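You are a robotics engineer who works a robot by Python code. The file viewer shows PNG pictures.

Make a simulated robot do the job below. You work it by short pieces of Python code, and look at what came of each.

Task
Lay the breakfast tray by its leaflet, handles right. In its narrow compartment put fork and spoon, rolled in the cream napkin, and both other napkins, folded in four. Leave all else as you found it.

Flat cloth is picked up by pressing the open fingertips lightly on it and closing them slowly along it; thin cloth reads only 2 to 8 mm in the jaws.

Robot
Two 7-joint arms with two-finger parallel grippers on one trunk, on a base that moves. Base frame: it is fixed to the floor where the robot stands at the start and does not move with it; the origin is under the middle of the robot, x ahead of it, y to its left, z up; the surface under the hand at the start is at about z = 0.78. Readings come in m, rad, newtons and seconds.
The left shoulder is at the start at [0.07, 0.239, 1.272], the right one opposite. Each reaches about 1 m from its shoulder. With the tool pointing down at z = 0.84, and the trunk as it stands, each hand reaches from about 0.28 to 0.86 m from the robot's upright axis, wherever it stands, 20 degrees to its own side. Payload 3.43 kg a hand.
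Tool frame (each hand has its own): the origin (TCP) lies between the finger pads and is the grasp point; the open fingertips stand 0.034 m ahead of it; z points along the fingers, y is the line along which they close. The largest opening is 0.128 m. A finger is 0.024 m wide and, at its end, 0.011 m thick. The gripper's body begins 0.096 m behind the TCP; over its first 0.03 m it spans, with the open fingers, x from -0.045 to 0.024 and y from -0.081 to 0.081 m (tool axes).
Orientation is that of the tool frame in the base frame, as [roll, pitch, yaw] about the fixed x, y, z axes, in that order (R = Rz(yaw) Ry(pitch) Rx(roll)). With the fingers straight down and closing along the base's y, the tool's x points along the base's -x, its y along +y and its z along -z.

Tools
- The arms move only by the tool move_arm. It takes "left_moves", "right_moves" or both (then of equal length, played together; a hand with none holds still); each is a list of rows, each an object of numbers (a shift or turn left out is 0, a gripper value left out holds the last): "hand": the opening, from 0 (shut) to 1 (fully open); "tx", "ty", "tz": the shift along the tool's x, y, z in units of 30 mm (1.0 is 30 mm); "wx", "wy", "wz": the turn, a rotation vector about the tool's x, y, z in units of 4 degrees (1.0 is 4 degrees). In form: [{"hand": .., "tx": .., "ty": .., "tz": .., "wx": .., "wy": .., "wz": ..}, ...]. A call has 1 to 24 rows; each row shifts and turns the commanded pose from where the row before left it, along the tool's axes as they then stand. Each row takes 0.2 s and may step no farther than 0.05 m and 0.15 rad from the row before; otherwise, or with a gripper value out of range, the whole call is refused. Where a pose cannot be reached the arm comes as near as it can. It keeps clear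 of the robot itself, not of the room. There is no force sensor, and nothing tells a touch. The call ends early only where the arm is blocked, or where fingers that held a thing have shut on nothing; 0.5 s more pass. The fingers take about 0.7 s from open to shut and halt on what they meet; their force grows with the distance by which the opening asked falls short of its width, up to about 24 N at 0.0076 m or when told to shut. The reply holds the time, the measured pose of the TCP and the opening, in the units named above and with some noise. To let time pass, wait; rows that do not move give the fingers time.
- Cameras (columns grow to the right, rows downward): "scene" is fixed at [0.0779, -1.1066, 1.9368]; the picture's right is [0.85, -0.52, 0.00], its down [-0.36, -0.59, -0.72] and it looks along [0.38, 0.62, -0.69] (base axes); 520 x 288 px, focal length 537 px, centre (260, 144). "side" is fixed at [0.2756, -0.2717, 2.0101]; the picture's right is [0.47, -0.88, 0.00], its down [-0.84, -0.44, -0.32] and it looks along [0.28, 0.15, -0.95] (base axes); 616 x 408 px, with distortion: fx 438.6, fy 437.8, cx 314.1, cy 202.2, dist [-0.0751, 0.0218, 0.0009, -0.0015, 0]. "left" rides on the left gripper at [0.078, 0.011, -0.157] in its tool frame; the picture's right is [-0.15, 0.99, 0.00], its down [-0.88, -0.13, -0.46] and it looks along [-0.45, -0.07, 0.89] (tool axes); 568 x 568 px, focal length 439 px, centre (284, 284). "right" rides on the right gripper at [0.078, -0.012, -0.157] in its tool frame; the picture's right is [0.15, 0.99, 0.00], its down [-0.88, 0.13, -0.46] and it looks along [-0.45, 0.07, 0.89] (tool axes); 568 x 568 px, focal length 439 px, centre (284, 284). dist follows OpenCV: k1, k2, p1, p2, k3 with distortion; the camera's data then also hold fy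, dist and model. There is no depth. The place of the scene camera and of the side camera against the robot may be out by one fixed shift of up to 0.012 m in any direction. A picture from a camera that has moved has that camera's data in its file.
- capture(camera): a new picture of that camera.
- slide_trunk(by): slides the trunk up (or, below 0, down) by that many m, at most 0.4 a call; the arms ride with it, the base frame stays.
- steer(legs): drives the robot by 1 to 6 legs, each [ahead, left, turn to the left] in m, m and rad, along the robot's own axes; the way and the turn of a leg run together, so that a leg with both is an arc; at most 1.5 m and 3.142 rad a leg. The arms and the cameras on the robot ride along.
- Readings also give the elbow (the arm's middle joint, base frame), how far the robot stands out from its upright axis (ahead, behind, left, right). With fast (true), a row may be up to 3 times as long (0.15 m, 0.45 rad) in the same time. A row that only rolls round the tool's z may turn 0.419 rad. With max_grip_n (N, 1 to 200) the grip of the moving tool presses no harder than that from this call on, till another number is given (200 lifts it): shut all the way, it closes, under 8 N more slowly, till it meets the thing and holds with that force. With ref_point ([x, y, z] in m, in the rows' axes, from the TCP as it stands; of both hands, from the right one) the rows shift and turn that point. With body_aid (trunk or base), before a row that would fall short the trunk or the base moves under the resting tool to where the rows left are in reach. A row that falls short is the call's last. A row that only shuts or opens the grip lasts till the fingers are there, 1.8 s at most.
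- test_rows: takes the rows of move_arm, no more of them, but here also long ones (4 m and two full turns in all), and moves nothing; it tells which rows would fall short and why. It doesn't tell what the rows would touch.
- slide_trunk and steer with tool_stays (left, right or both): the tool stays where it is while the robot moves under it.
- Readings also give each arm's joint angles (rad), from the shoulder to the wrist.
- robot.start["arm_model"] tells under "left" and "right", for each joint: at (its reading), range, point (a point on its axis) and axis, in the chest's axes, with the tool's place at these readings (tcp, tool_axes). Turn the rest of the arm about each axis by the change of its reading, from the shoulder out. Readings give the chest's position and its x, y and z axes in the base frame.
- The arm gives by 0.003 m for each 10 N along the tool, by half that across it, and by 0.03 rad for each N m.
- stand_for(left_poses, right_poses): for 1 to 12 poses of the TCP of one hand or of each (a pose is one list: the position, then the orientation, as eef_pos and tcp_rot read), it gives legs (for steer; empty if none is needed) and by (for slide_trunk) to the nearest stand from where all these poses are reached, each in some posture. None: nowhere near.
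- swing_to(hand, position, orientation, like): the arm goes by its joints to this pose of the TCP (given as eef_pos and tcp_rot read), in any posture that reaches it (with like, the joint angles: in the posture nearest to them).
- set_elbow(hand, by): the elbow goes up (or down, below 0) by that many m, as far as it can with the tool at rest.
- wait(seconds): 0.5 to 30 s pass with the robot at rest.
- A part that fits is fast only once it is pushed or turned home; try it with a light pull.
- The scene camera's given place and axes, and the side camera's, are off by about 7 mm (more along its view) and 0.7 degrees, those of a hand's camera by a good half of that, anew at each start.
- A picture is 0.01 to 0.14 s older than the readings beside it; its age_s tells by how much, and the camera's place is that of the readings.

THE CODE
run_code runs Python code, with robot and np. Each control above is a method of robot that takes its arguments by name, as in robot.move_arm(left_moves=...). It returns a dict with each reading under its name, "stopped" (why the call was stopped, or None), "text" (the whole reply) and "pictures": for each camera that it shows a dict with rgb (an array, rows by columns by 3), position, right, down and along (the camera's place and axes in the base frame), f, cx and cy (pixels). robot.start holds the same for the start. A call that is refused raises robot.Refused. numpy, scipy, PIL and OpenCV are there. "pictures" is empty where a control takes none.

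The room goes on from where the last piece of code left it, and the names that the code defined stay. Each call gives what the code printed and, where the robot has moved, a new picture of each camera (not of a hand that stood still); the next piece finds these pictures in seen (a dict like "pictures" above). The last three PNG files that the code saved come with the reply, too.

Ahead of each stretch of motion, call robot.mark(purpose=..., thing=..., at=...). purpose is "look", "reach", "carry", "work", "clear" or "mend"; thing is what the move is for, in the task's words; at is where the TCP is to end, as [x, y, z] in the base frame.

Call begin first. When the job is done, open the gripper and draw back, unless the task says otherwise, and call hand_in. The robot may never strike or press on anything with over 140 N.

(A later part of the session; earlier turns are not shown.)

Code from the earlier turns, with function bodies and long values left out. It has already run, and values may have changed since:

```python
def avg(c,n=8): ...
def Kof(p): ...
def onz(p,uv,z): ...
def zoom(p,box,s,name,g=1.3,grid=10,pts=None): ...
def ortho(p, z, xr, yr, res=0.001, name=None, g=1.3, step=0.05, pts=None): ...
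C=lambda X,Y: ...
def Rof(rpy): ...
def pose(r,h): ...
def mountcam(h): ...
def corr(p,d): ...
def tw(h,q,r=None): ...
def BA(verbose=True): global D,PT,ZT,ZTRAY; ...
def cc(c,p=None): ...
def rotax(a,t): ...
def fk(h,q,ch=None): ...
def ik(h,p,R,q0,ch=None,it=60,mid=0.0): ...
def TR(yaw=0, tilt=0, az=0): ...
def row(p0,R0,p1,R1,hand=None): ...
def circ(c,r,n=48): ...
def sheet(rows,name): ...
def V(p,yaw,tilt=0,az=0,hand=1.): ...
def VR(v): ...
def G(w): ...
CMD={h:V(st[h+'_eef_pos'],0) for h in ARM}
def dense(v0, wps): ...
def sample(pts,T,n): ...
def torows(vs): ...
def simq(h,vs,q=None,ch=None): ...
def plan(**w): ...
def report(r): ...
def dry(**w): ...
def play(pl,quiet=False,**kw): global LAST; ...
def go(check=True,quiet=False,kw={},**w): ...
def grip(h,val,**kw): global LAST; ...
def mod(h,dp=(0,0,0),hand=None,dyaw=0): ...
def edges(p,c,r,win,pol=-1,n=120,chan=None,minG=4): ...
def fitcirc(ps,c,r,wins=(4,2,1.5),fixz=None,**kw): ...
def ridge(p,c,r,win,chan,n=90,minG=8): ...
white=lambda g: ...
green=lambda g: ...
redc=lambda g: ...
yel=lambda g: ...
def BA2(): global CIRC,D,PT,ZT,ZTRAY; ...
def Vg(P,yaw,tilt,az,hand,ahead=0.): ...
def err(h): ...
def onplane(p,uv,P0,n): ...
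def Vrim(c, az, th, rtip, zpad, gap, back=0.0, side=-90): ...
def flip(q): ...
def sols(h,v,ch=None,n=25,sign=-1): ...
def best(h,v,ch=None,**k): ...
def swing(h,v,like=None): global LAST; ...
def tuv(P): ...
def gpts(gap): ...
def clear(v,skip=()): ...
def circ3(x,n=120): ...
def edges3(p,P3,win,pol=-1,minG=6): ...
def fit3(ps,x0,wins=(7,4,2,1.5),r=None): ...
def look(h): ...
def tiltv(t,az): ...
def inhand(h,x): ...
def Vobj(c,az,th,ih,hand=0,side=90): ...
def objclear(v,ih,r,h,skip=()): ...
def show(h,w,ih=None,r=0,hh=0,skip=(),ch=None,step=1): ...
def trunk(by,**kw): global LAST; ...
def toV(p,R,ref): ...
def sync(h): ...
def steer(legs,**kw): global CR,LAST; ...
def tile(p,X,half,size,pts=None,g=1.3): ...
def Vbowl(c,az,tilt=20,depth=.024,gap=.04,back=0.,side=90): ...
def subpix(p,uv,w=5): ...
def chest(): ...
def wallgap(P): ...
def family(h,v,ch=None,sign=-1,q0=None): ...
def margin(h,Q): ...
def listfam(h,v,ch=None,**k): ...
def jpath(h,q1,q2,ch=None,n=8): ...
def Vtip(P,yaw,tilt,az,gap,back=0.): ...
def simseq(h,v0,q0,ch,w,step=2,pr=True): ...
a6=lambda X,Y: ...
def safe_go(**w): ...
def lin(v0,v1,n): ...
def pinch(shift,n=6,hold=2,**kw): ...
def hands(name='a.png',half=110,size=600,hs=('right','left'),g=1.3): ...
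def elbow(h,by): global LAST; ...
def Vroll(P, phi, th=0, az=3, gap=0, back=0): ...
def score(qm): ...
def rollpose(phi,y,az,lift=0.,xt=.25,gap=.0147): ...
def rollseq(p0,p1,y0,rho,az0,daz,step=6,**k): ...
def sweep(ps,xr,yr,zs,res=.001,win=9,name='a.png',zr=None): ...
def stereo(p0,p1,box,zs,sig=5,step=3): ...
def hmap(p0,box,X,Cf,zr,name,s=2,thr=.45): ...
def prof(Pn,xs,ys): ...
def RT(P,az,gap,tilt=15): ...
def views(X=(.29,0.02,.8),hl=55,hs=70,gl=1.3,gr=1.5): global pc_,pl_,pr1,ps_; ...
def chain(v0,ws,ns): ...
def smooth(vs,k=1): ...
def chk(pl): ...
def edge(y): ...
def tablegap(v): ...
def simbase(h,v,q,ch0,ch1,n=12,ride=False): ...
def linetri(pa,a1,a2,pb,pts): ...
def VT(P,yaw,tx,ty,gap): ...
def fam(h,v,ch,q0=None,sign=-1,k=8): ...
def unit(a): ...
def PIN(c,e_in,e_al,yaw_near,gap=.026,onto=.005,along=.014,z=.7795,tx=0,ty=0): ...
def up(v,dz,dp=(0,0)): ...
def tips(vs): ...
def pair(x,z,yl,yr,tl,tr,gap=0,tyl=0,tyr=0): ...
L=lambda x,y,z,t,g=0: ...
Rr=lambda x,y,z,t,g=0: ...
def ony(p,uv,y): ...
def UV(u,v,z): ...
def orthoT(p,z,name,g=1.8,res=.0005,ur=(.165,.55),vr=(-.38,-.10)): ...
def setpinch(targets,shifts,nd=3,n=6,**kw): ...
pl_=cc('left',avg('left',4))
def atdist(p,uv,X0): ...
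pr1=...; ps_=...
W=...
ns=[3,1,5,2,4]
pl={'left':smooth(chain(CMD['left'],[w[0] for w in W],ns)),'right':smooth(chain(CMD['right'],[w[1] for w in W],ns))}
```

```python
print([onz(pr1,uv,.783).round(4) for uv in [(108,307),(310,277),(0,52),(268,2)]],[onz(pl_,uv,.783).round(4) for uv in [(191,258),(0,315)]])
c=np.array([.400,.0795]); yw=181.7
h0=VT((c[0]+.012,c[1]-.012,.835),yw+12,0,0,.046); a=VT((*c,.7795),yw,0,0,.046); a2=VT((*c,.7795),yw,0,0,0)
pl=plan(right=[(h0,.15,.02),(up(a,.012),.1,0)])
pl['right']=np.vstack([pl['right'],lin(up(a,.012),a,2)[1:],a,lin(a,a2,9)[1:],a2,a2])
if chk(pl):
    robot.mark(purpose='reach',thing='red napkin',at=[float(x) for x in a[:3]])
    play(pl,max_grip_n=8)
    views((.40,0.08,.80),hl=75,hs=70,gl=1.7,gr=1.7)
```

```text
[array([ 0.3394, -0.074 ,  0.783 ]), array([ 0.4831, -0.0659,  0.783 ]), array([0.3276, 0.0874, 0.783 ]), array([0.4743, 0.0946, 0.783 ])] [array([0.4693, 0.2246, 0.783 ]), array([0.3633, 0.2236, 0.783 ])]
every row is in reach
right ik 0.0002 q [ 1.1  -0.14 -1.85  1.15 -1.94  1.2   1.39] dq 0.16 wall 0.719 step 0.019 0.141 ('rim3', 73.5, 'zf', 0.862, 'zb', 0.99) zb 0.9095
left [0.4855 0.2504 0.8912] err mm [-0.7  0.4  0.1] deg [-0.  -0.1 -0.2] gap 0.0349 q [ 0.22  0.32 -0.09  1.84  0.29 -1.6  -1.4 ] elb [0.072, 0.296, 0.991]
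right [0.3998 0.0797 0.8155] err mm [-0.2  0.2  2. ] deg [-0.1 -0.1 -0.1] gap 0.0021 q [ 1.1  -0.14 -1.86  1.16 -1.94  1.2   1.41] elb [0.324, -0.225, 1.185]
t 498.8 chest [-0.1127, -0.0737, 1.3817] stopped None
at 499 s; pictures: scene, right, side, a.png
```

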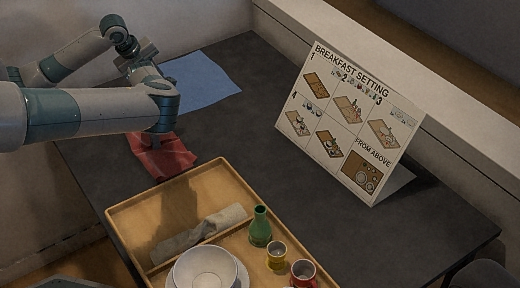

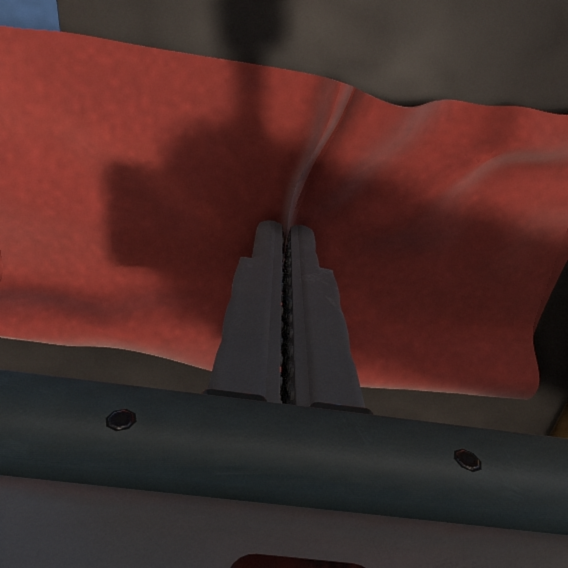

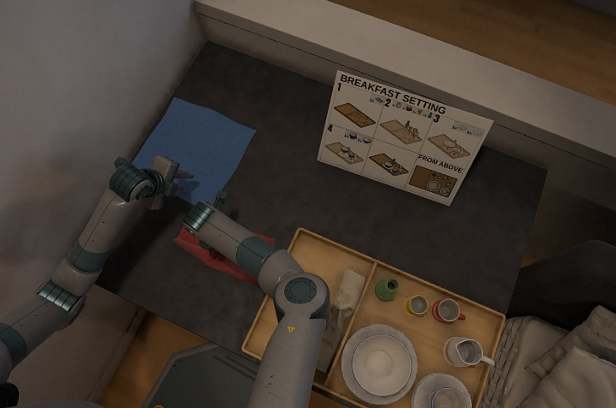

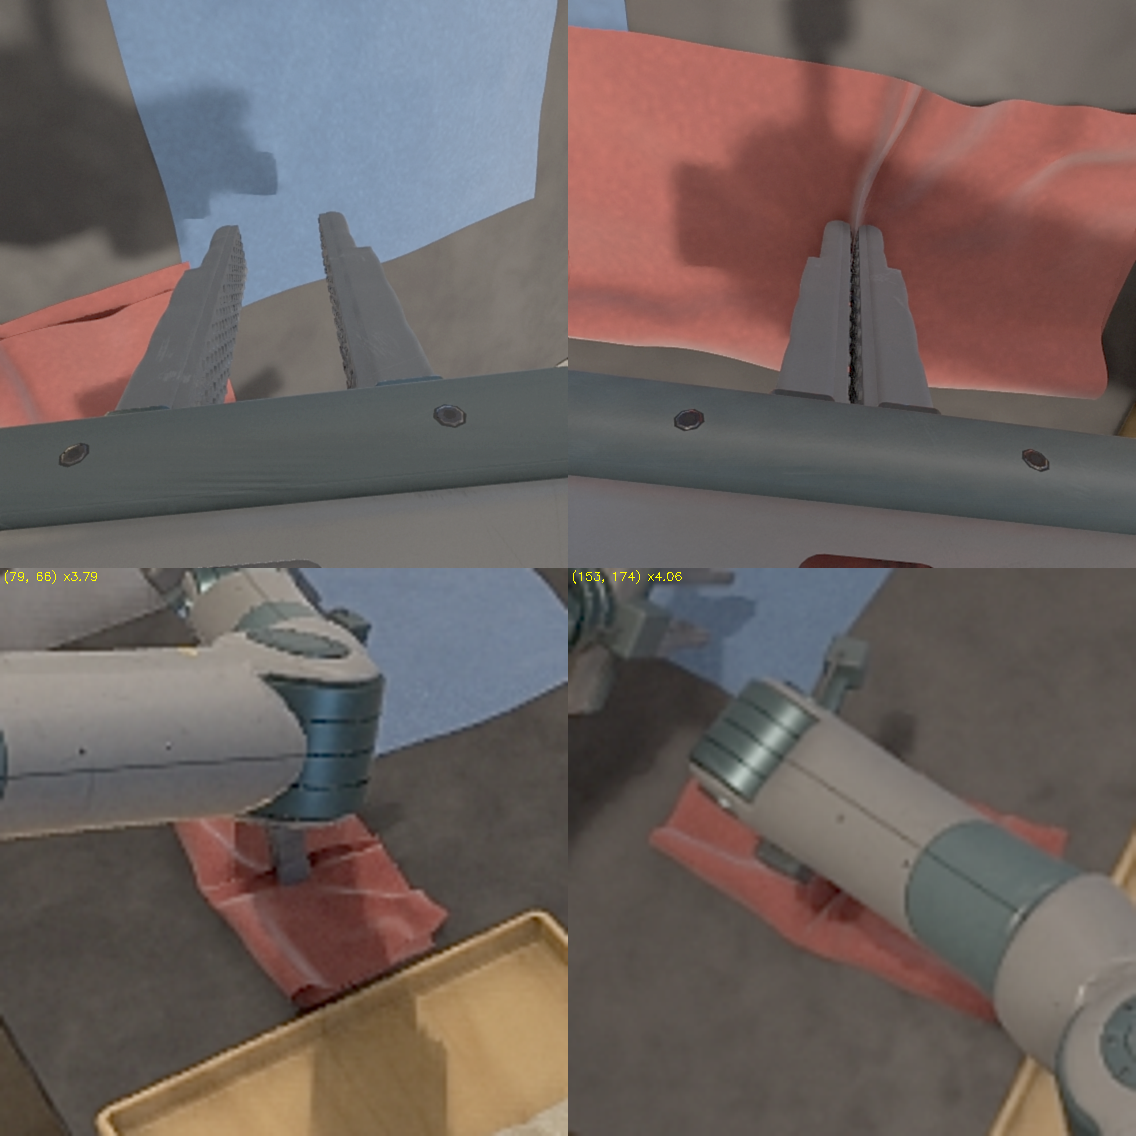

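```python
wr=[VT((*c,.786),yw,0,0,0),VT((*c,.790),yw,0,0,.026),VT((*c,.792),yw,0,0,.026),VT((c[0]+.005,c[1]-.015,.85),yw,0,3,.03),VT((.47,-.28,.92),yw,0,10,.045)]
lh=VT((.408,.203,.825),-179,4,0,.04)
vr=smooth(chain(CMD['right'],wr,[1,3,1,3,10]))
vl=np.vstack([[CMD['left']]*5,smooth(chain(CMD['left'],[VT((.44,.225,.85),-150,12,0,.04),lh],[8,5]))])
pl={'left':vl,'right':vr}; print(len(vl),len(vr))
if chk(pl):
    robot.mark(purpose='mend',thing='red napkin',at=[float(x) for x in lh[:3]])
    play(pl,max_grip_n=8)
    views((.40,0.08,.80),hl=75,hs=70,gl=1.7,gr=1.7)
    ortho(ps_,.785,(.28,.52),(-.12,.26),.0004,'b.png',1.9,.02)
    ortho(pl_,.781,(.30,.50),(.10,.28),.00025,'c.png',1.9,.01)
```

```text
19 19
every row is in reach
left ik 0.0 q [ 0.38  0.59 -0.61  1.83  0.66 -1.72 -2.47] dq 0.09 wall 0.091 step 0.009 0.133 ('wall', 169.8, 'zf', 0.8507, 'zb', 0.9527) zb 0.9515
right ik 0.0001 q [ 1.33  0.76 -1.75  1.72 -1.71  1.11  0.95] dq 0.09 wall 0.718 step 0.036 0.017 ('vneck', 55.2, 'zf', 0.9162, 'zb', 1.0367) zb 0.9095
at 499 s; pictures: scene, side
```

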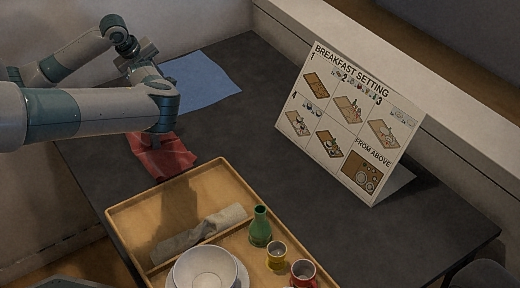

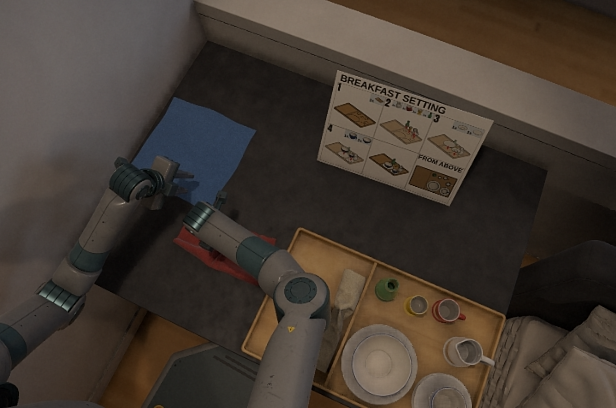

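```python
lh=VT((.408,.203,.825),1.7,4,0,.04)
vl=np.vstack([[CMD['left']]*5,smooth(chain(CMD['left'],[VT((.44,.225,.85),-32,12,0,.04),lh],[8,5]))])
pl={'left':vl,'right':vr}
if chk(pl):
    robot.mark(purpose='mend',thing='red napkin',at=[float(x) for x in lh[:3]])
    play(pl,max_grip_n=8)
    views((.40,0.08,.80),hl=75,hs=70,gl=1.7,gr=1.7)
    ortho(ps_,.785,(.28,.52),(-.12,.26),.0004,'b.png',1.9,.02)
    ortho(pl_,.781,(.30,.50),(.10,.28),.00025,'c.png',1.9,.01)
```

```text
every row is in reach
left ik 0.0 q [ 0.25 -0.16  0.26  1.83 -0.21 -1.95 -0.29] dq 0.09 wall 0.183 step 0.009 0.129 ('wall', 169.8, 'zf', 0.8507, 'zb', 0.9527) zb 0.9527
right ik 0.0001 q [ 1.33  0.76 -1.75  1.72 -1.71  1.11  0.95] dq 0.09 wall 0.718 step 0.036 0.017 ('vneck', 55.2, 'zf', 0.9162, 'zb', 1.0367) zb 0.9095
left [0.4052 0.2029 0.8593] err mm [-0.4 -0.1  0.4] deg [-0.1 -0.2 -0.3] gap 0.0409 q [ 0.24 -0.15  0.26  1.84 -0.2  -1.96 -0.29] elb [0.082, 0.109, 0.976]
right [ 0.4706 -0.2862  0.9539] err mm [ 0.6 -0.3  0.4] deg [ 0.   0.  -0.1] gap 0.0435 q [ 1.34  0.76 -1.76  1.74 -1.71  1.11  0.98] elb [0.277, -0.584, 1.299]
t 503.8 chest [-0.1122, -0.0764, 1.3816] stopped None
at 504 s; pictures: scene, right, left, side, a.png, b.png, c.png
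```

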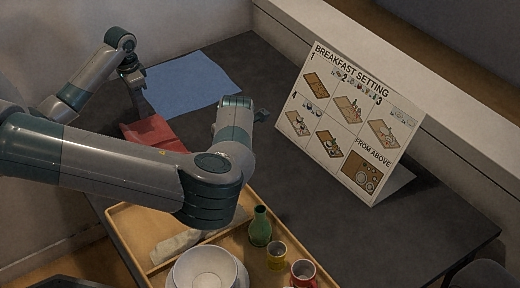

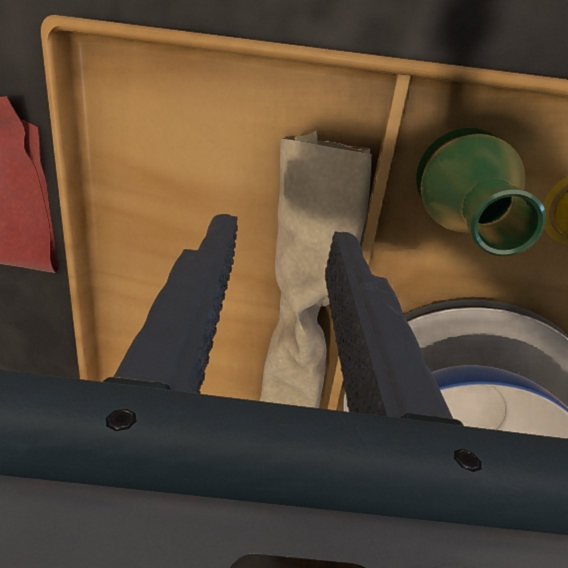

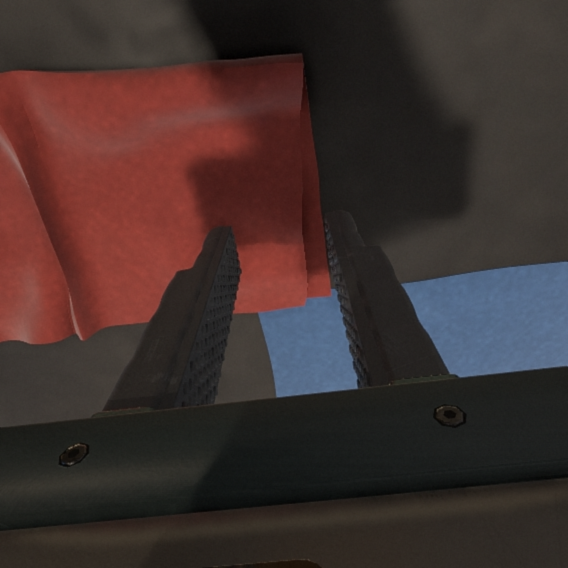

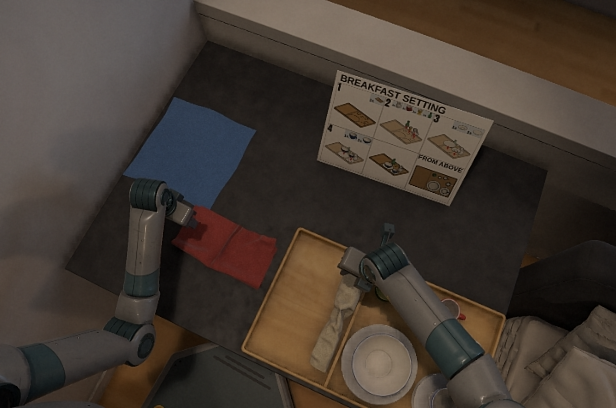

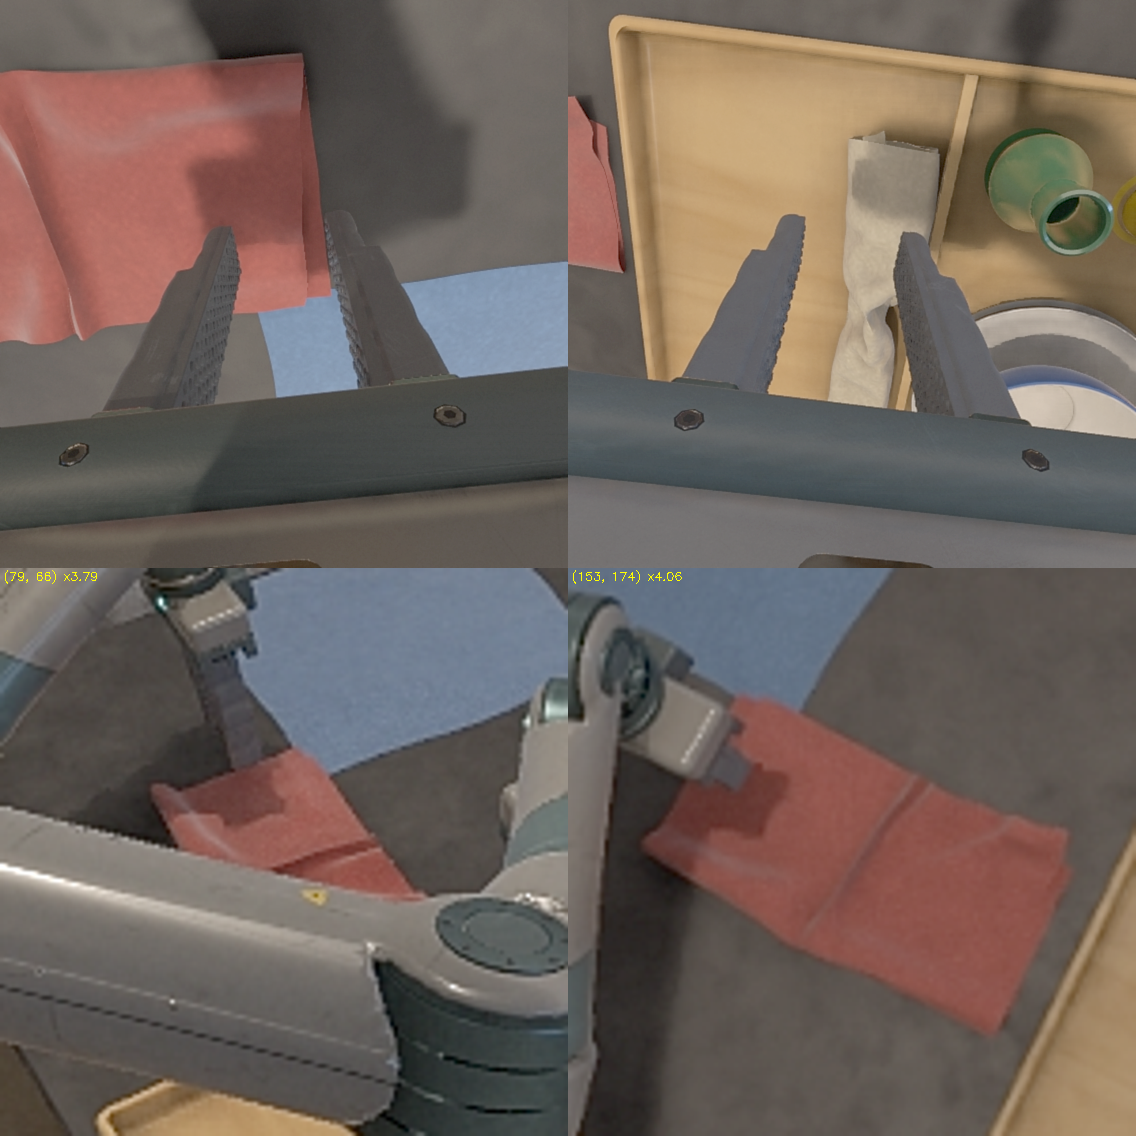

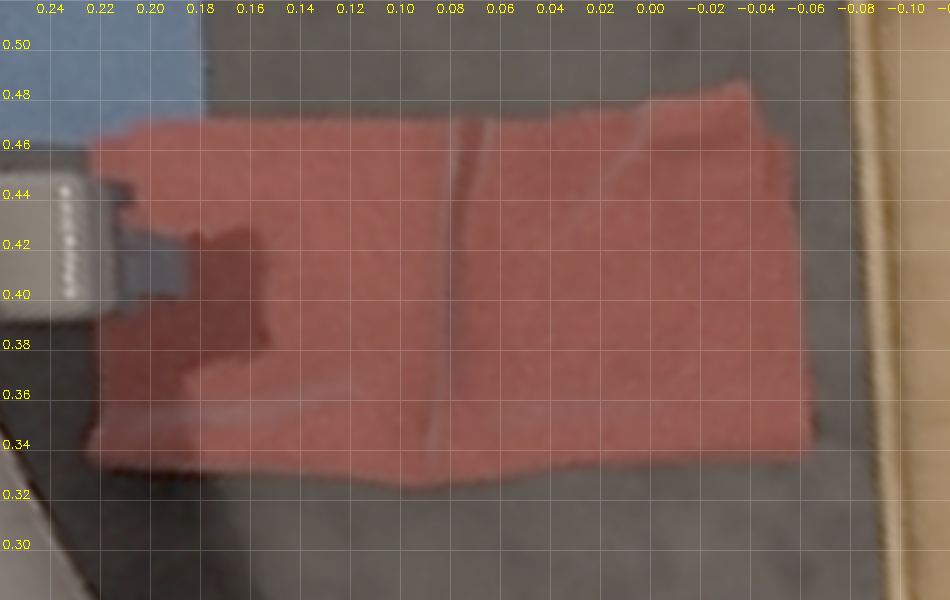

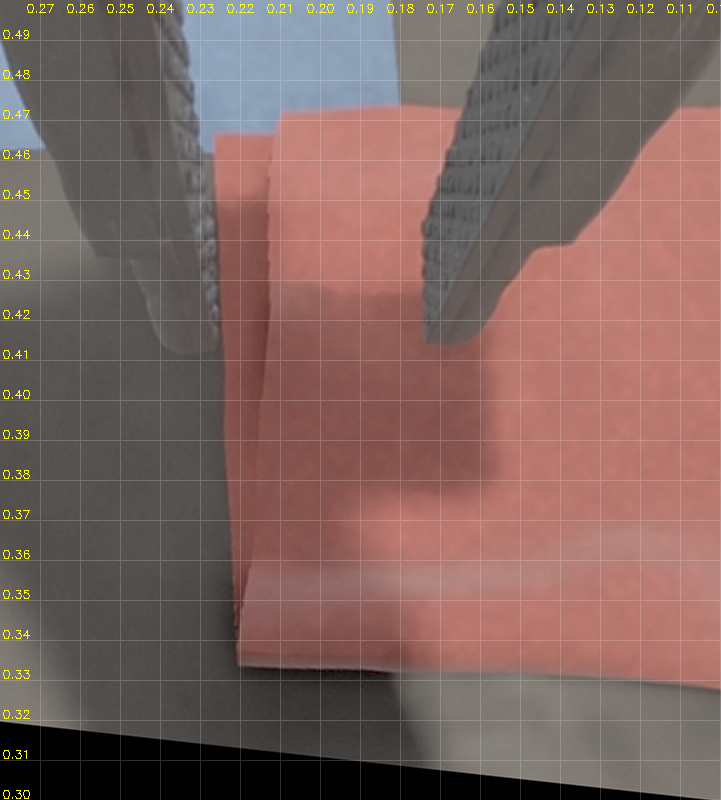

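```python
a=VT((.411,.1995,.779),0,1.5,-1.0,.036); a2=a.copy(); a2[1]-=.015; a2[6]=0
pl={'left':np.vstack([smooth(chain(CMD['left'],[up(a,.012),a],[3,2])),a,lin(a,a2,8)[1:],a2,a2])}
if chk(pl):
    robot.mark(purpose='reach',thing='red napkin',at=[float(x) for x in a[:3]])
    play(pl,max_grip_n=8)
    views((.40,0.15,.80),hl=45,hs=45,gl=2.2,gr=1.7)
```

```text
every row is in reach
left ik 0.0002 q [ 0.24 -0.16  0.25  1.69 -0.2  -1.86 -0.27] dq 0.04 wall 0.367 step 0.011 0.018 ('rim3', 229.0, 'zf', 0.7805, 'zb', 0.9072) zb 0.9072
left [0.4103 0.1855 0.8158] err mm [0.2 0.4 2.8] deg [ 0.2 -0.3  0.1] gap 0.0023 q [ 0.23 -0.15  0.24  1.71 -0.18 -1.87 -0.26] elb [0.08, 0.109, 0.976]
right [ 0.4705 -0.2863  0.9538] err mm [ 0.5 -0.4  0.3] deg [ 0.  -0.1 -0.1] gap 0.0435 q [ 1.34  0.76 -1.76  1.74 -1.71  1.11  0.98] elb [0.277, -0.584, 1.299]
t 507.4 chest [-0.1125, -0.0768, 1.3819] stopped None
at 507 s; pictures: scene, left, side, a.png
```

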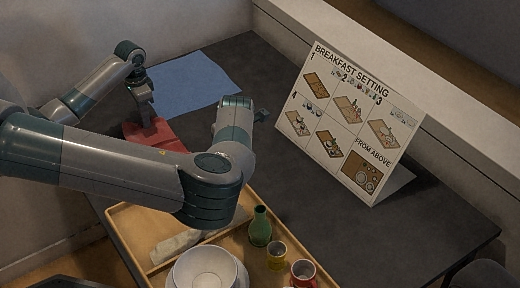

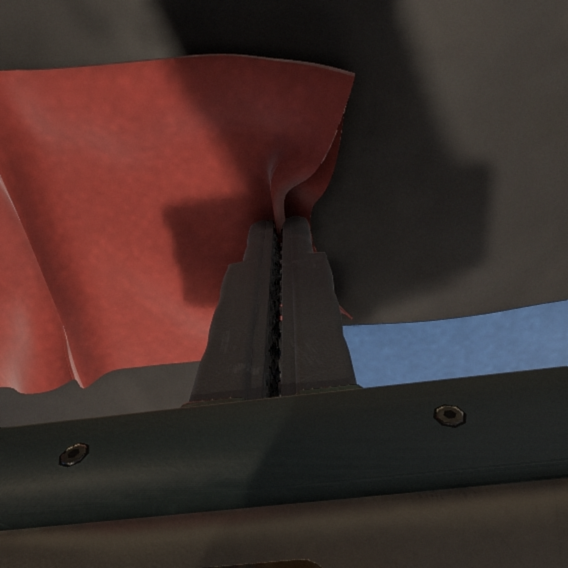

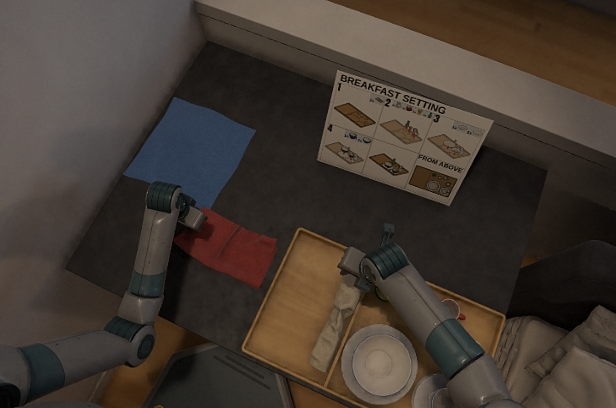

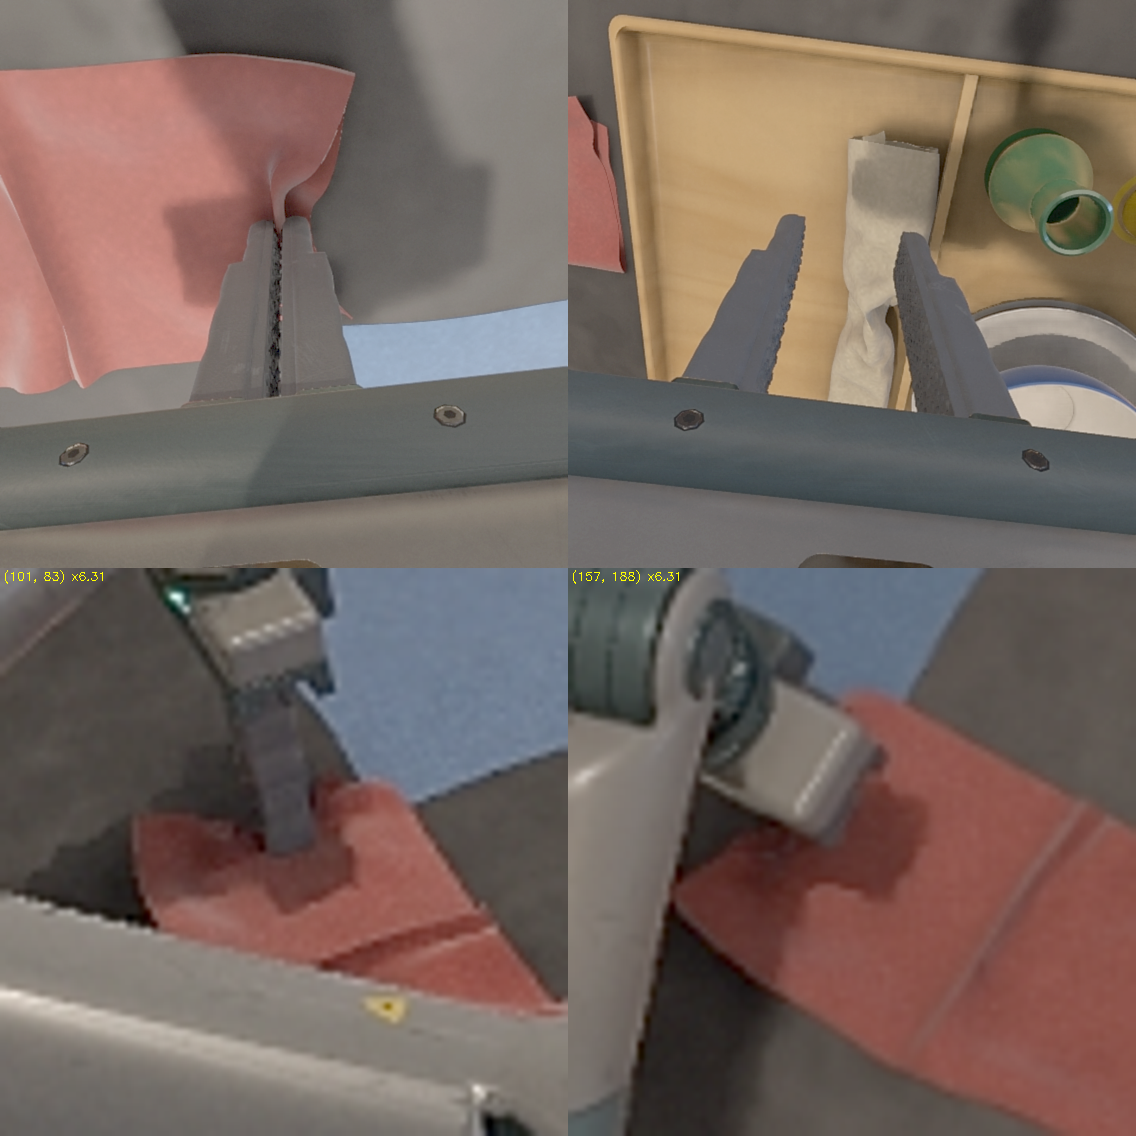

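```python
LT=lambda x,y,z,tx,ty,g=0,yaw=1: VT((x,y,z),yaw,tx,ty,g)
W=[LT(.411,.176,.812,6,0),LT(.411,.135,.858,13,3),LT(.412,.07,.872,15,9)]
pl={'left':smooth(chain(CMD['left'],W,[3,4,4]),2)}
if chk(pl):
    robot.mark(purpose='work',thing='red napkin',at=[float(x) for x in W[-1][:3]])
    play(pl,max_grip_n=8)
    views((.40,0.07,.81),hl=45,hs=45,gl=2.0,gr=1.7)
```

```text
every row is in reach
left ik 0.0 q [ 0.13 -0.33 -0.09  1.97 -0.52 -1.83 -0.1 ] dq 0.05 wall 0.372 step 0.017 0.033 ('rim3', 157.0, 'zf', 0.8692, 'zb', 0.9801) zb 0.9072
left [0.4033 0.0647 0.9052] err mm [ 0.1 -0.   0.8] deg [ 0.1  0.  -0.1] gap 0.0023 q [ 0.16 -0.14 -0.26  1.98 -0.33 -1.93  0.13] elb [0.05, 0.097, 0.969]
right [ 0.4705 -0.2864  0.9537] err mm [ 0.5 -0.5  0.2] deg [ 0.  -0.1 -0.1] gap 0.0435 q [ 1.34  0.76 -1.76  1.74 -1.71  1.11  0.98] elb [0.278, -0.584, 1.299]
t 510.1 chest [-0.1125, -0.0773, 1.3814] stopped None
at 510 s; pictures: scene, left, side, a.png
```

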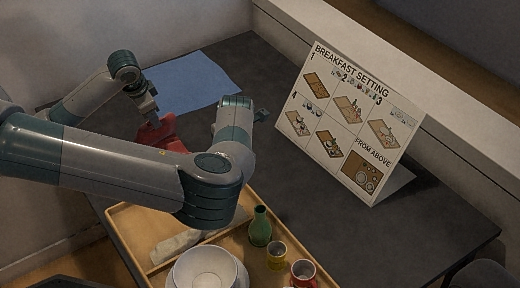

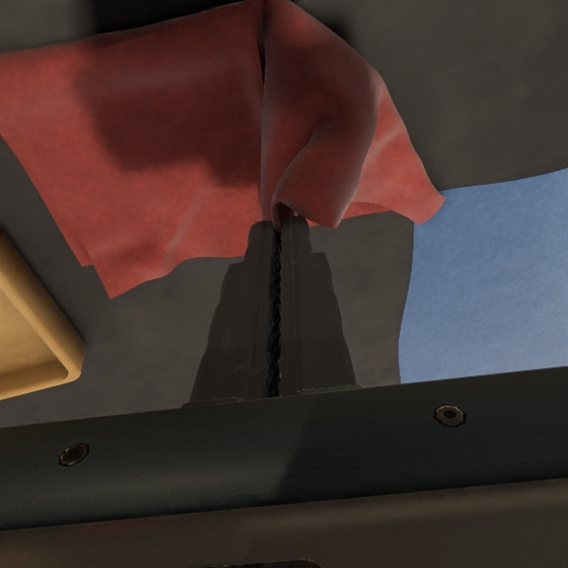

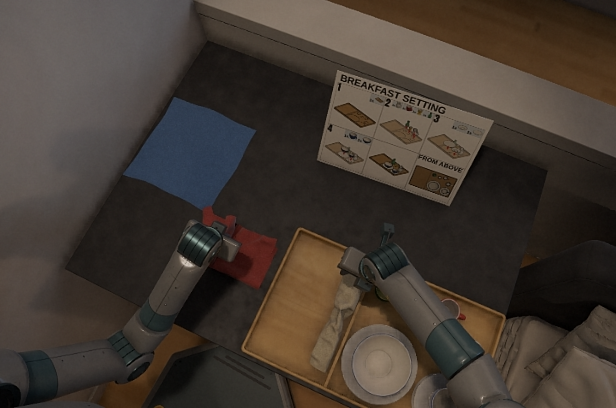

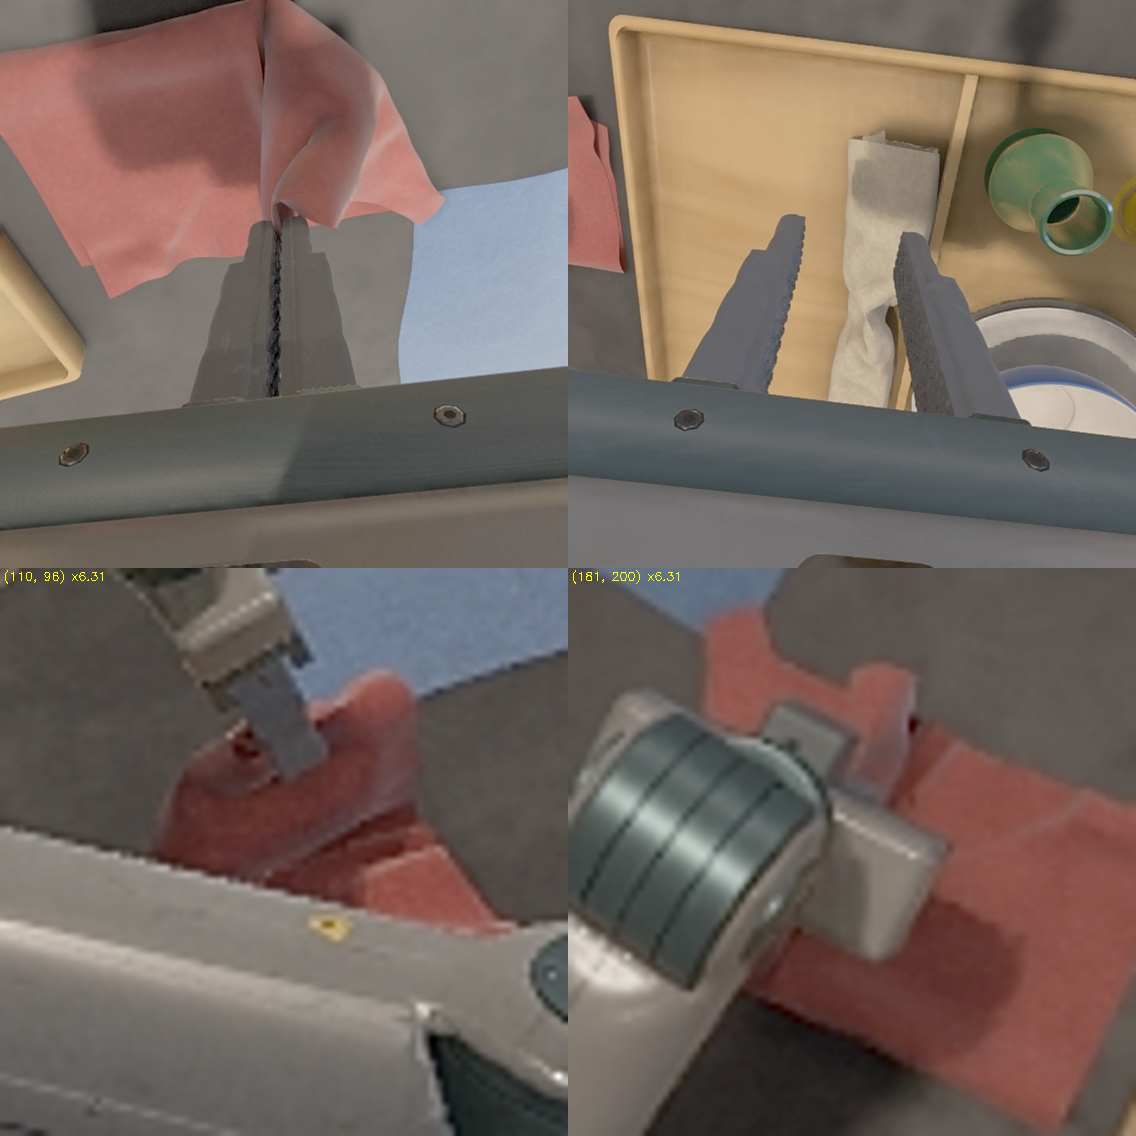

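```python
W=[LT(.411,.125,.856,13,2),LT(.411,.160,.820,7,0),LT(.411,.167,.789,3,0),LT(.411,.174,.789,3,0,.03),LT(.411,.174,.790,3,0,.03),LT(.411,.185,.826,5,0,.045)]
pl={'left':smooth(chain(CMD['left'],W,[4,4,3,3,1,3]))}
if chk(pl):
    robot.mark(purpose='mend',thing='red napkin',at=[float(x) for x in W[2][:3]])
    play(pl,max_grip_n=8)
    views((.40,0.12,.80),hl=45,hs=50,gl=2.0,gr=1.7)
    ortho(pl_,.781,(.30,.50),(.05,.26),.00025,'c.png',2.1,.01)
```

```text
every row is in reach
left ik 0.0001 q [ 0.21  0.01  0.04  1.84  0.01 -1.96 -0.03] dq 0.05 wall 0.31 step 0.015 0.032 ('rim3', 157.0, 'zf', 0.8692, 'zb', 0.9801) zb 0.9175
left [0.4077 0.1846 0.8602] err mm [-0.3 -0.4  0.3] deg [0.1 0.2 0. ] gap 0.0445 q [ 0.21  0.01  0.04  1.85  0.   -1.97 -0.03] elb [0.071, 0.171, 0.969]
right [ 0.4705 -0.286   0.9539] err mm [ 0.5 -0.1  0.4] deg [ 0.  -0.1 -0.1] gap 0.0435 q [ 1.34  0.76 -1.76  1.74 -1.71  1.11  0.98] elb [0.277, -0.584, 1.299]
t 514.5 chest [-0.1124, -0.0764, 1.3814] stopped None
at 514 s; pictures: scene, left, side, a.png, c.png
```

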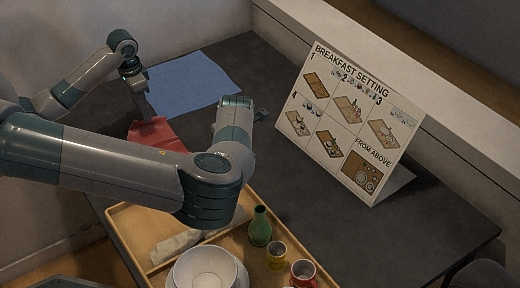

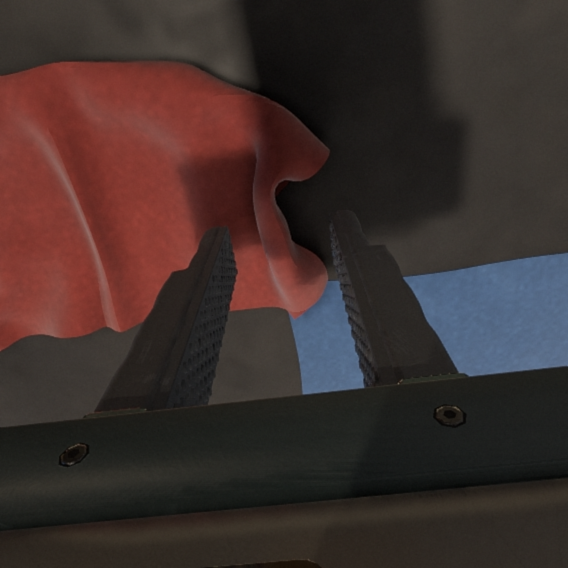

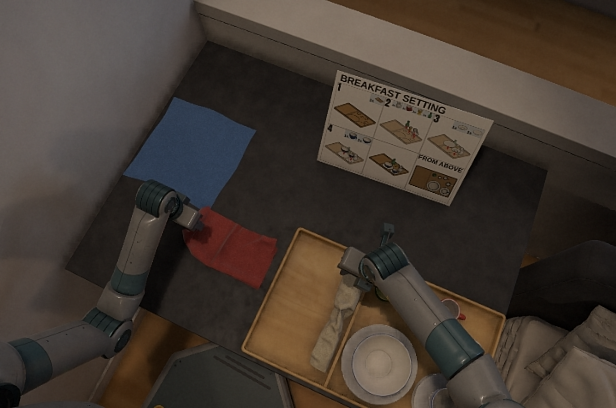

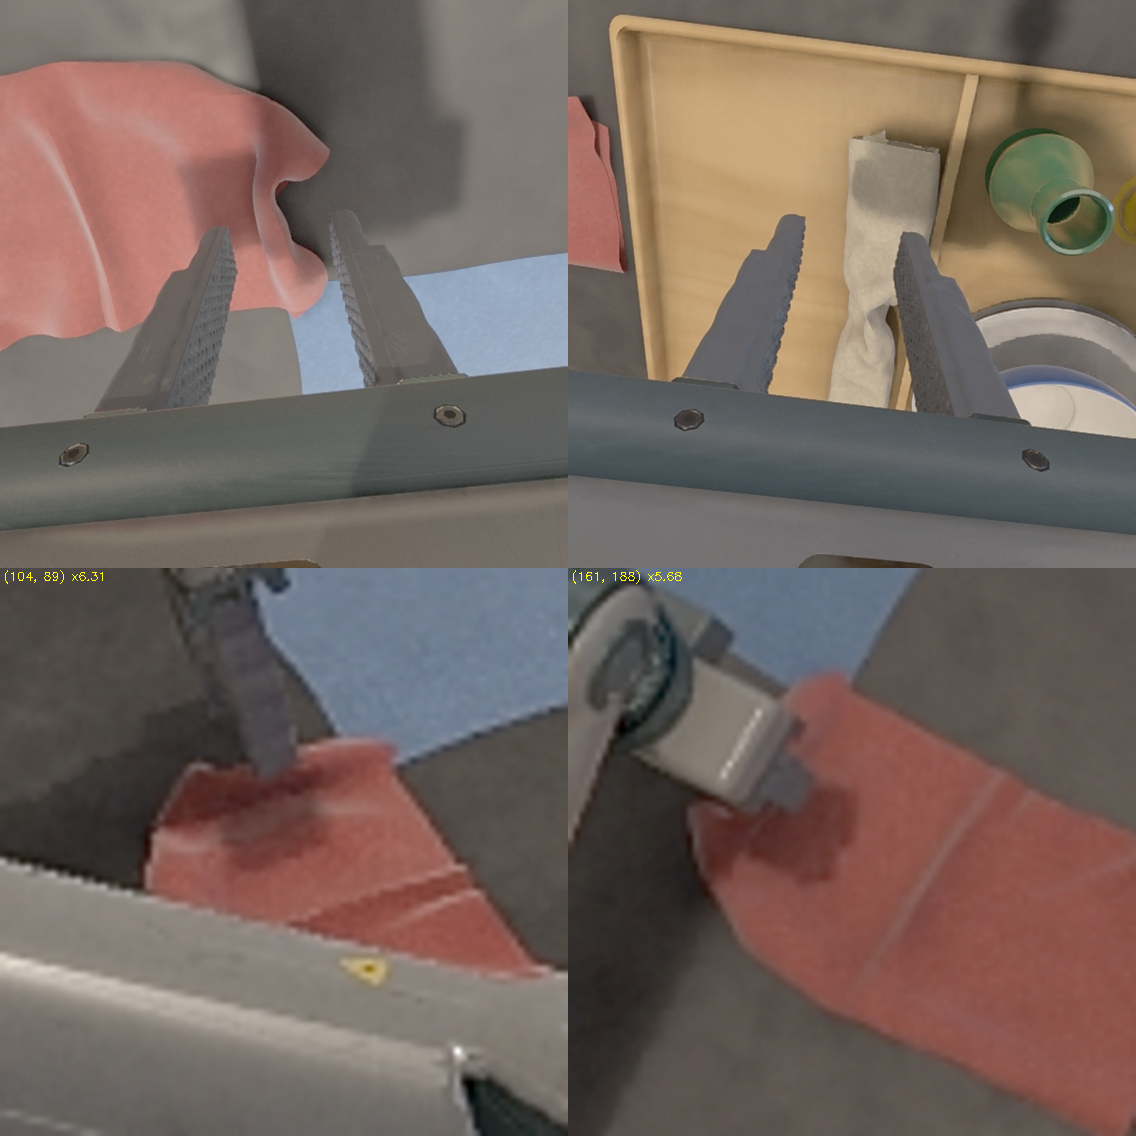

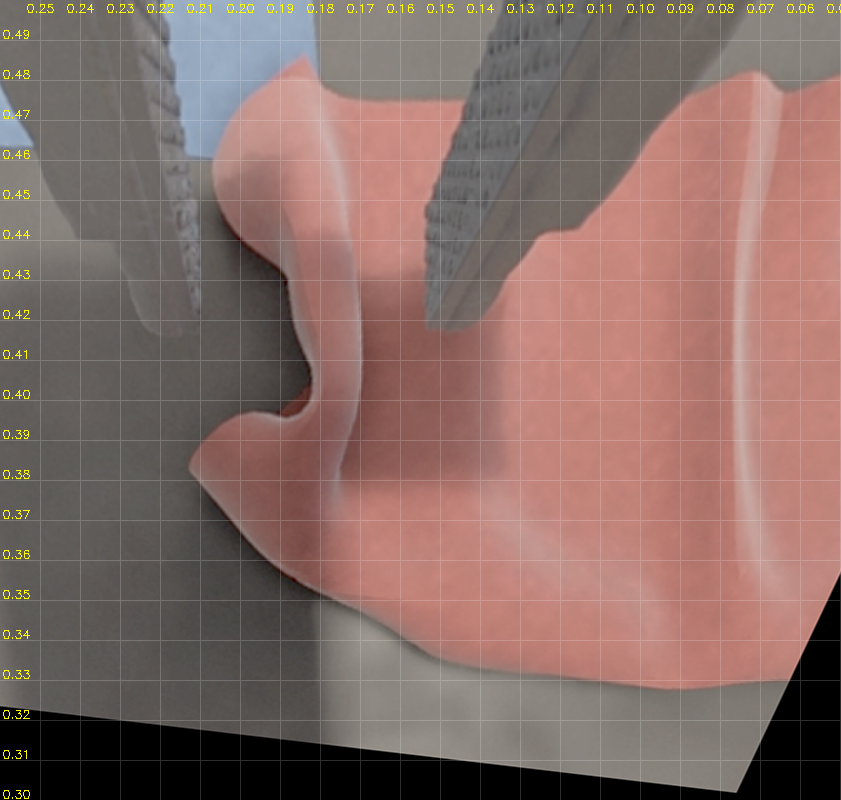

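```python
pl_=cc('left',avg('left',8)); pc_=cc('scene',avg('scene',10)); ps_=cc('side',avg('side',10))
zoom(pl_,(220,70,360,330),4.2,'a.png',2.8,20)
zoom(pc_,(120,108,180,145),17,'b.png',2.2,5)
zoom(ps_,(175,200,235,260),16,'c.png',2.4,5)
```

```text
at 514 s; pictures: a.png, b.png, c.png
```

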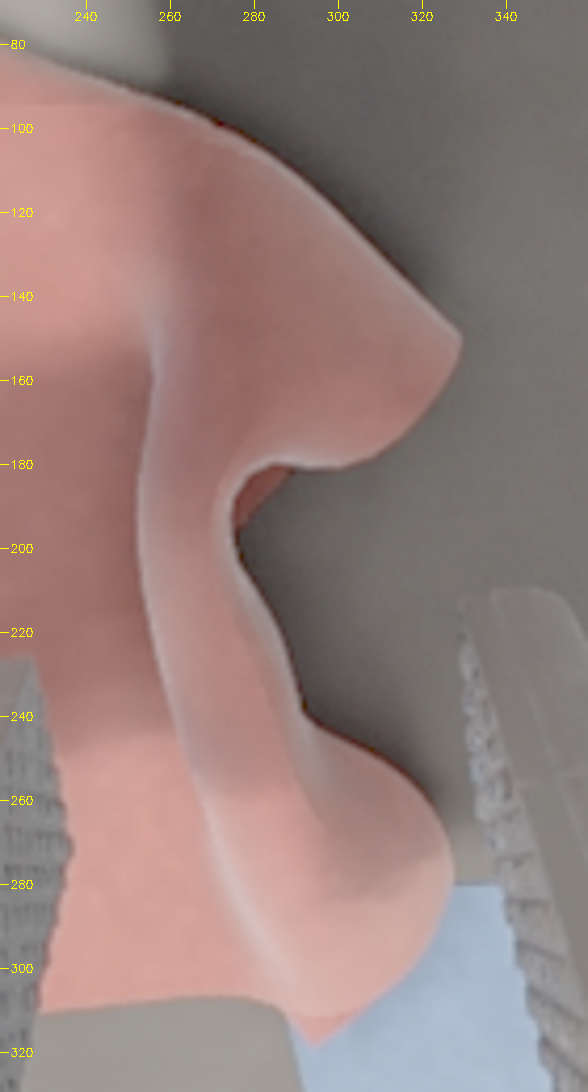

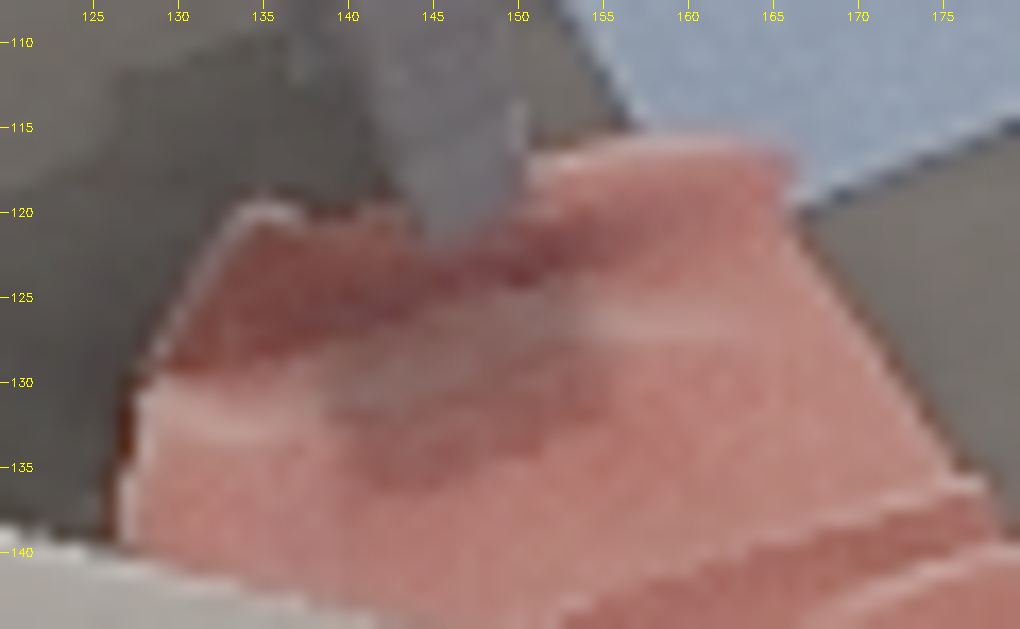

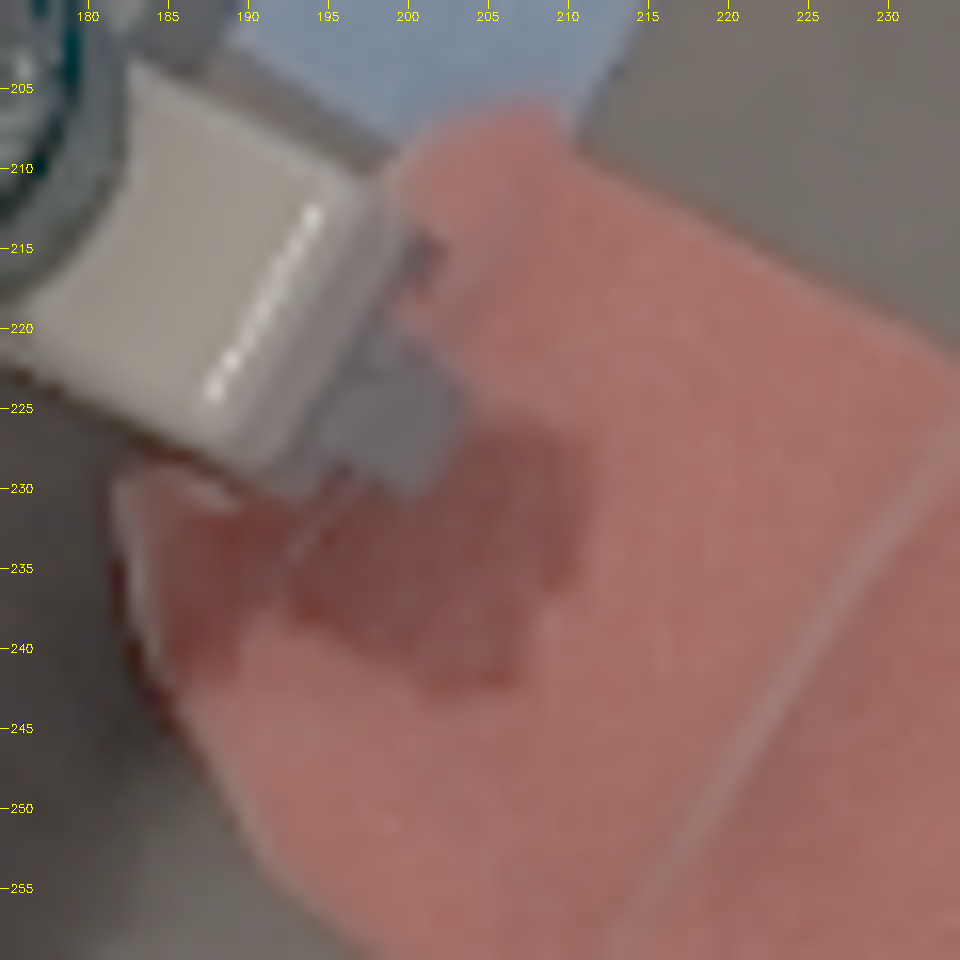

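```python
plA=pl_
v=LT(.411,.232,.812,6,-36,.05,yaw=-8)
pl=plan(left=[(v,.1,0)])
if chk(pl):
    robot.mark(purpose='look',thing='red napkin',at=[float(x) for x in v[:3]])
    play(pl)
    pl_=cc('left',avg('left',8)); ps_=cc('side',avg('side',6)); pc_=cc('scene',avg('scene',6))
    zoom(pl_,(100,40,340,340),3.8,'a.png',2.8,20)
    ortho(ps_,.785,(.28,.52),(-.12,.26),.0004,'b.png',1.9,.02)
```

```text
every row is in reach
left ik 0.0 q [ 0.26  0.13  0.46  1.53  0.66 -1.95 -0.41] dq 0.1 wall 0.245 step 0.01 0.092 ('wall', 65.3, 'zf', 0.7914, 'zb', 0.8759) zb 0.8759
left [0.4075 0.2523 0.8409] err mm [-0.2  0.4  1.6] deg [-0.  -0.2  0.1] gap 0.0506 q [ 0.2   0.24  0.32  1.54  0.83 -1.85 -0.29] elb [0.065, 0.278, 0.983]
right [ 0.4704 -0.2856  0.9539] err mm [0.4 0.3 0.4] deg [-0.1 -0.1 -0.1] gap 0.0435 q [ 1.34  0.76 -1.76  1.74 -1.71  1.11  0.98] elb [0.277, -0.584, 1.299]
t 516.5 chest [-0.1124, -0.0758, 1.3813] stopped None
at 517 s; pictures: scene, left, side, a.png, b.png
```

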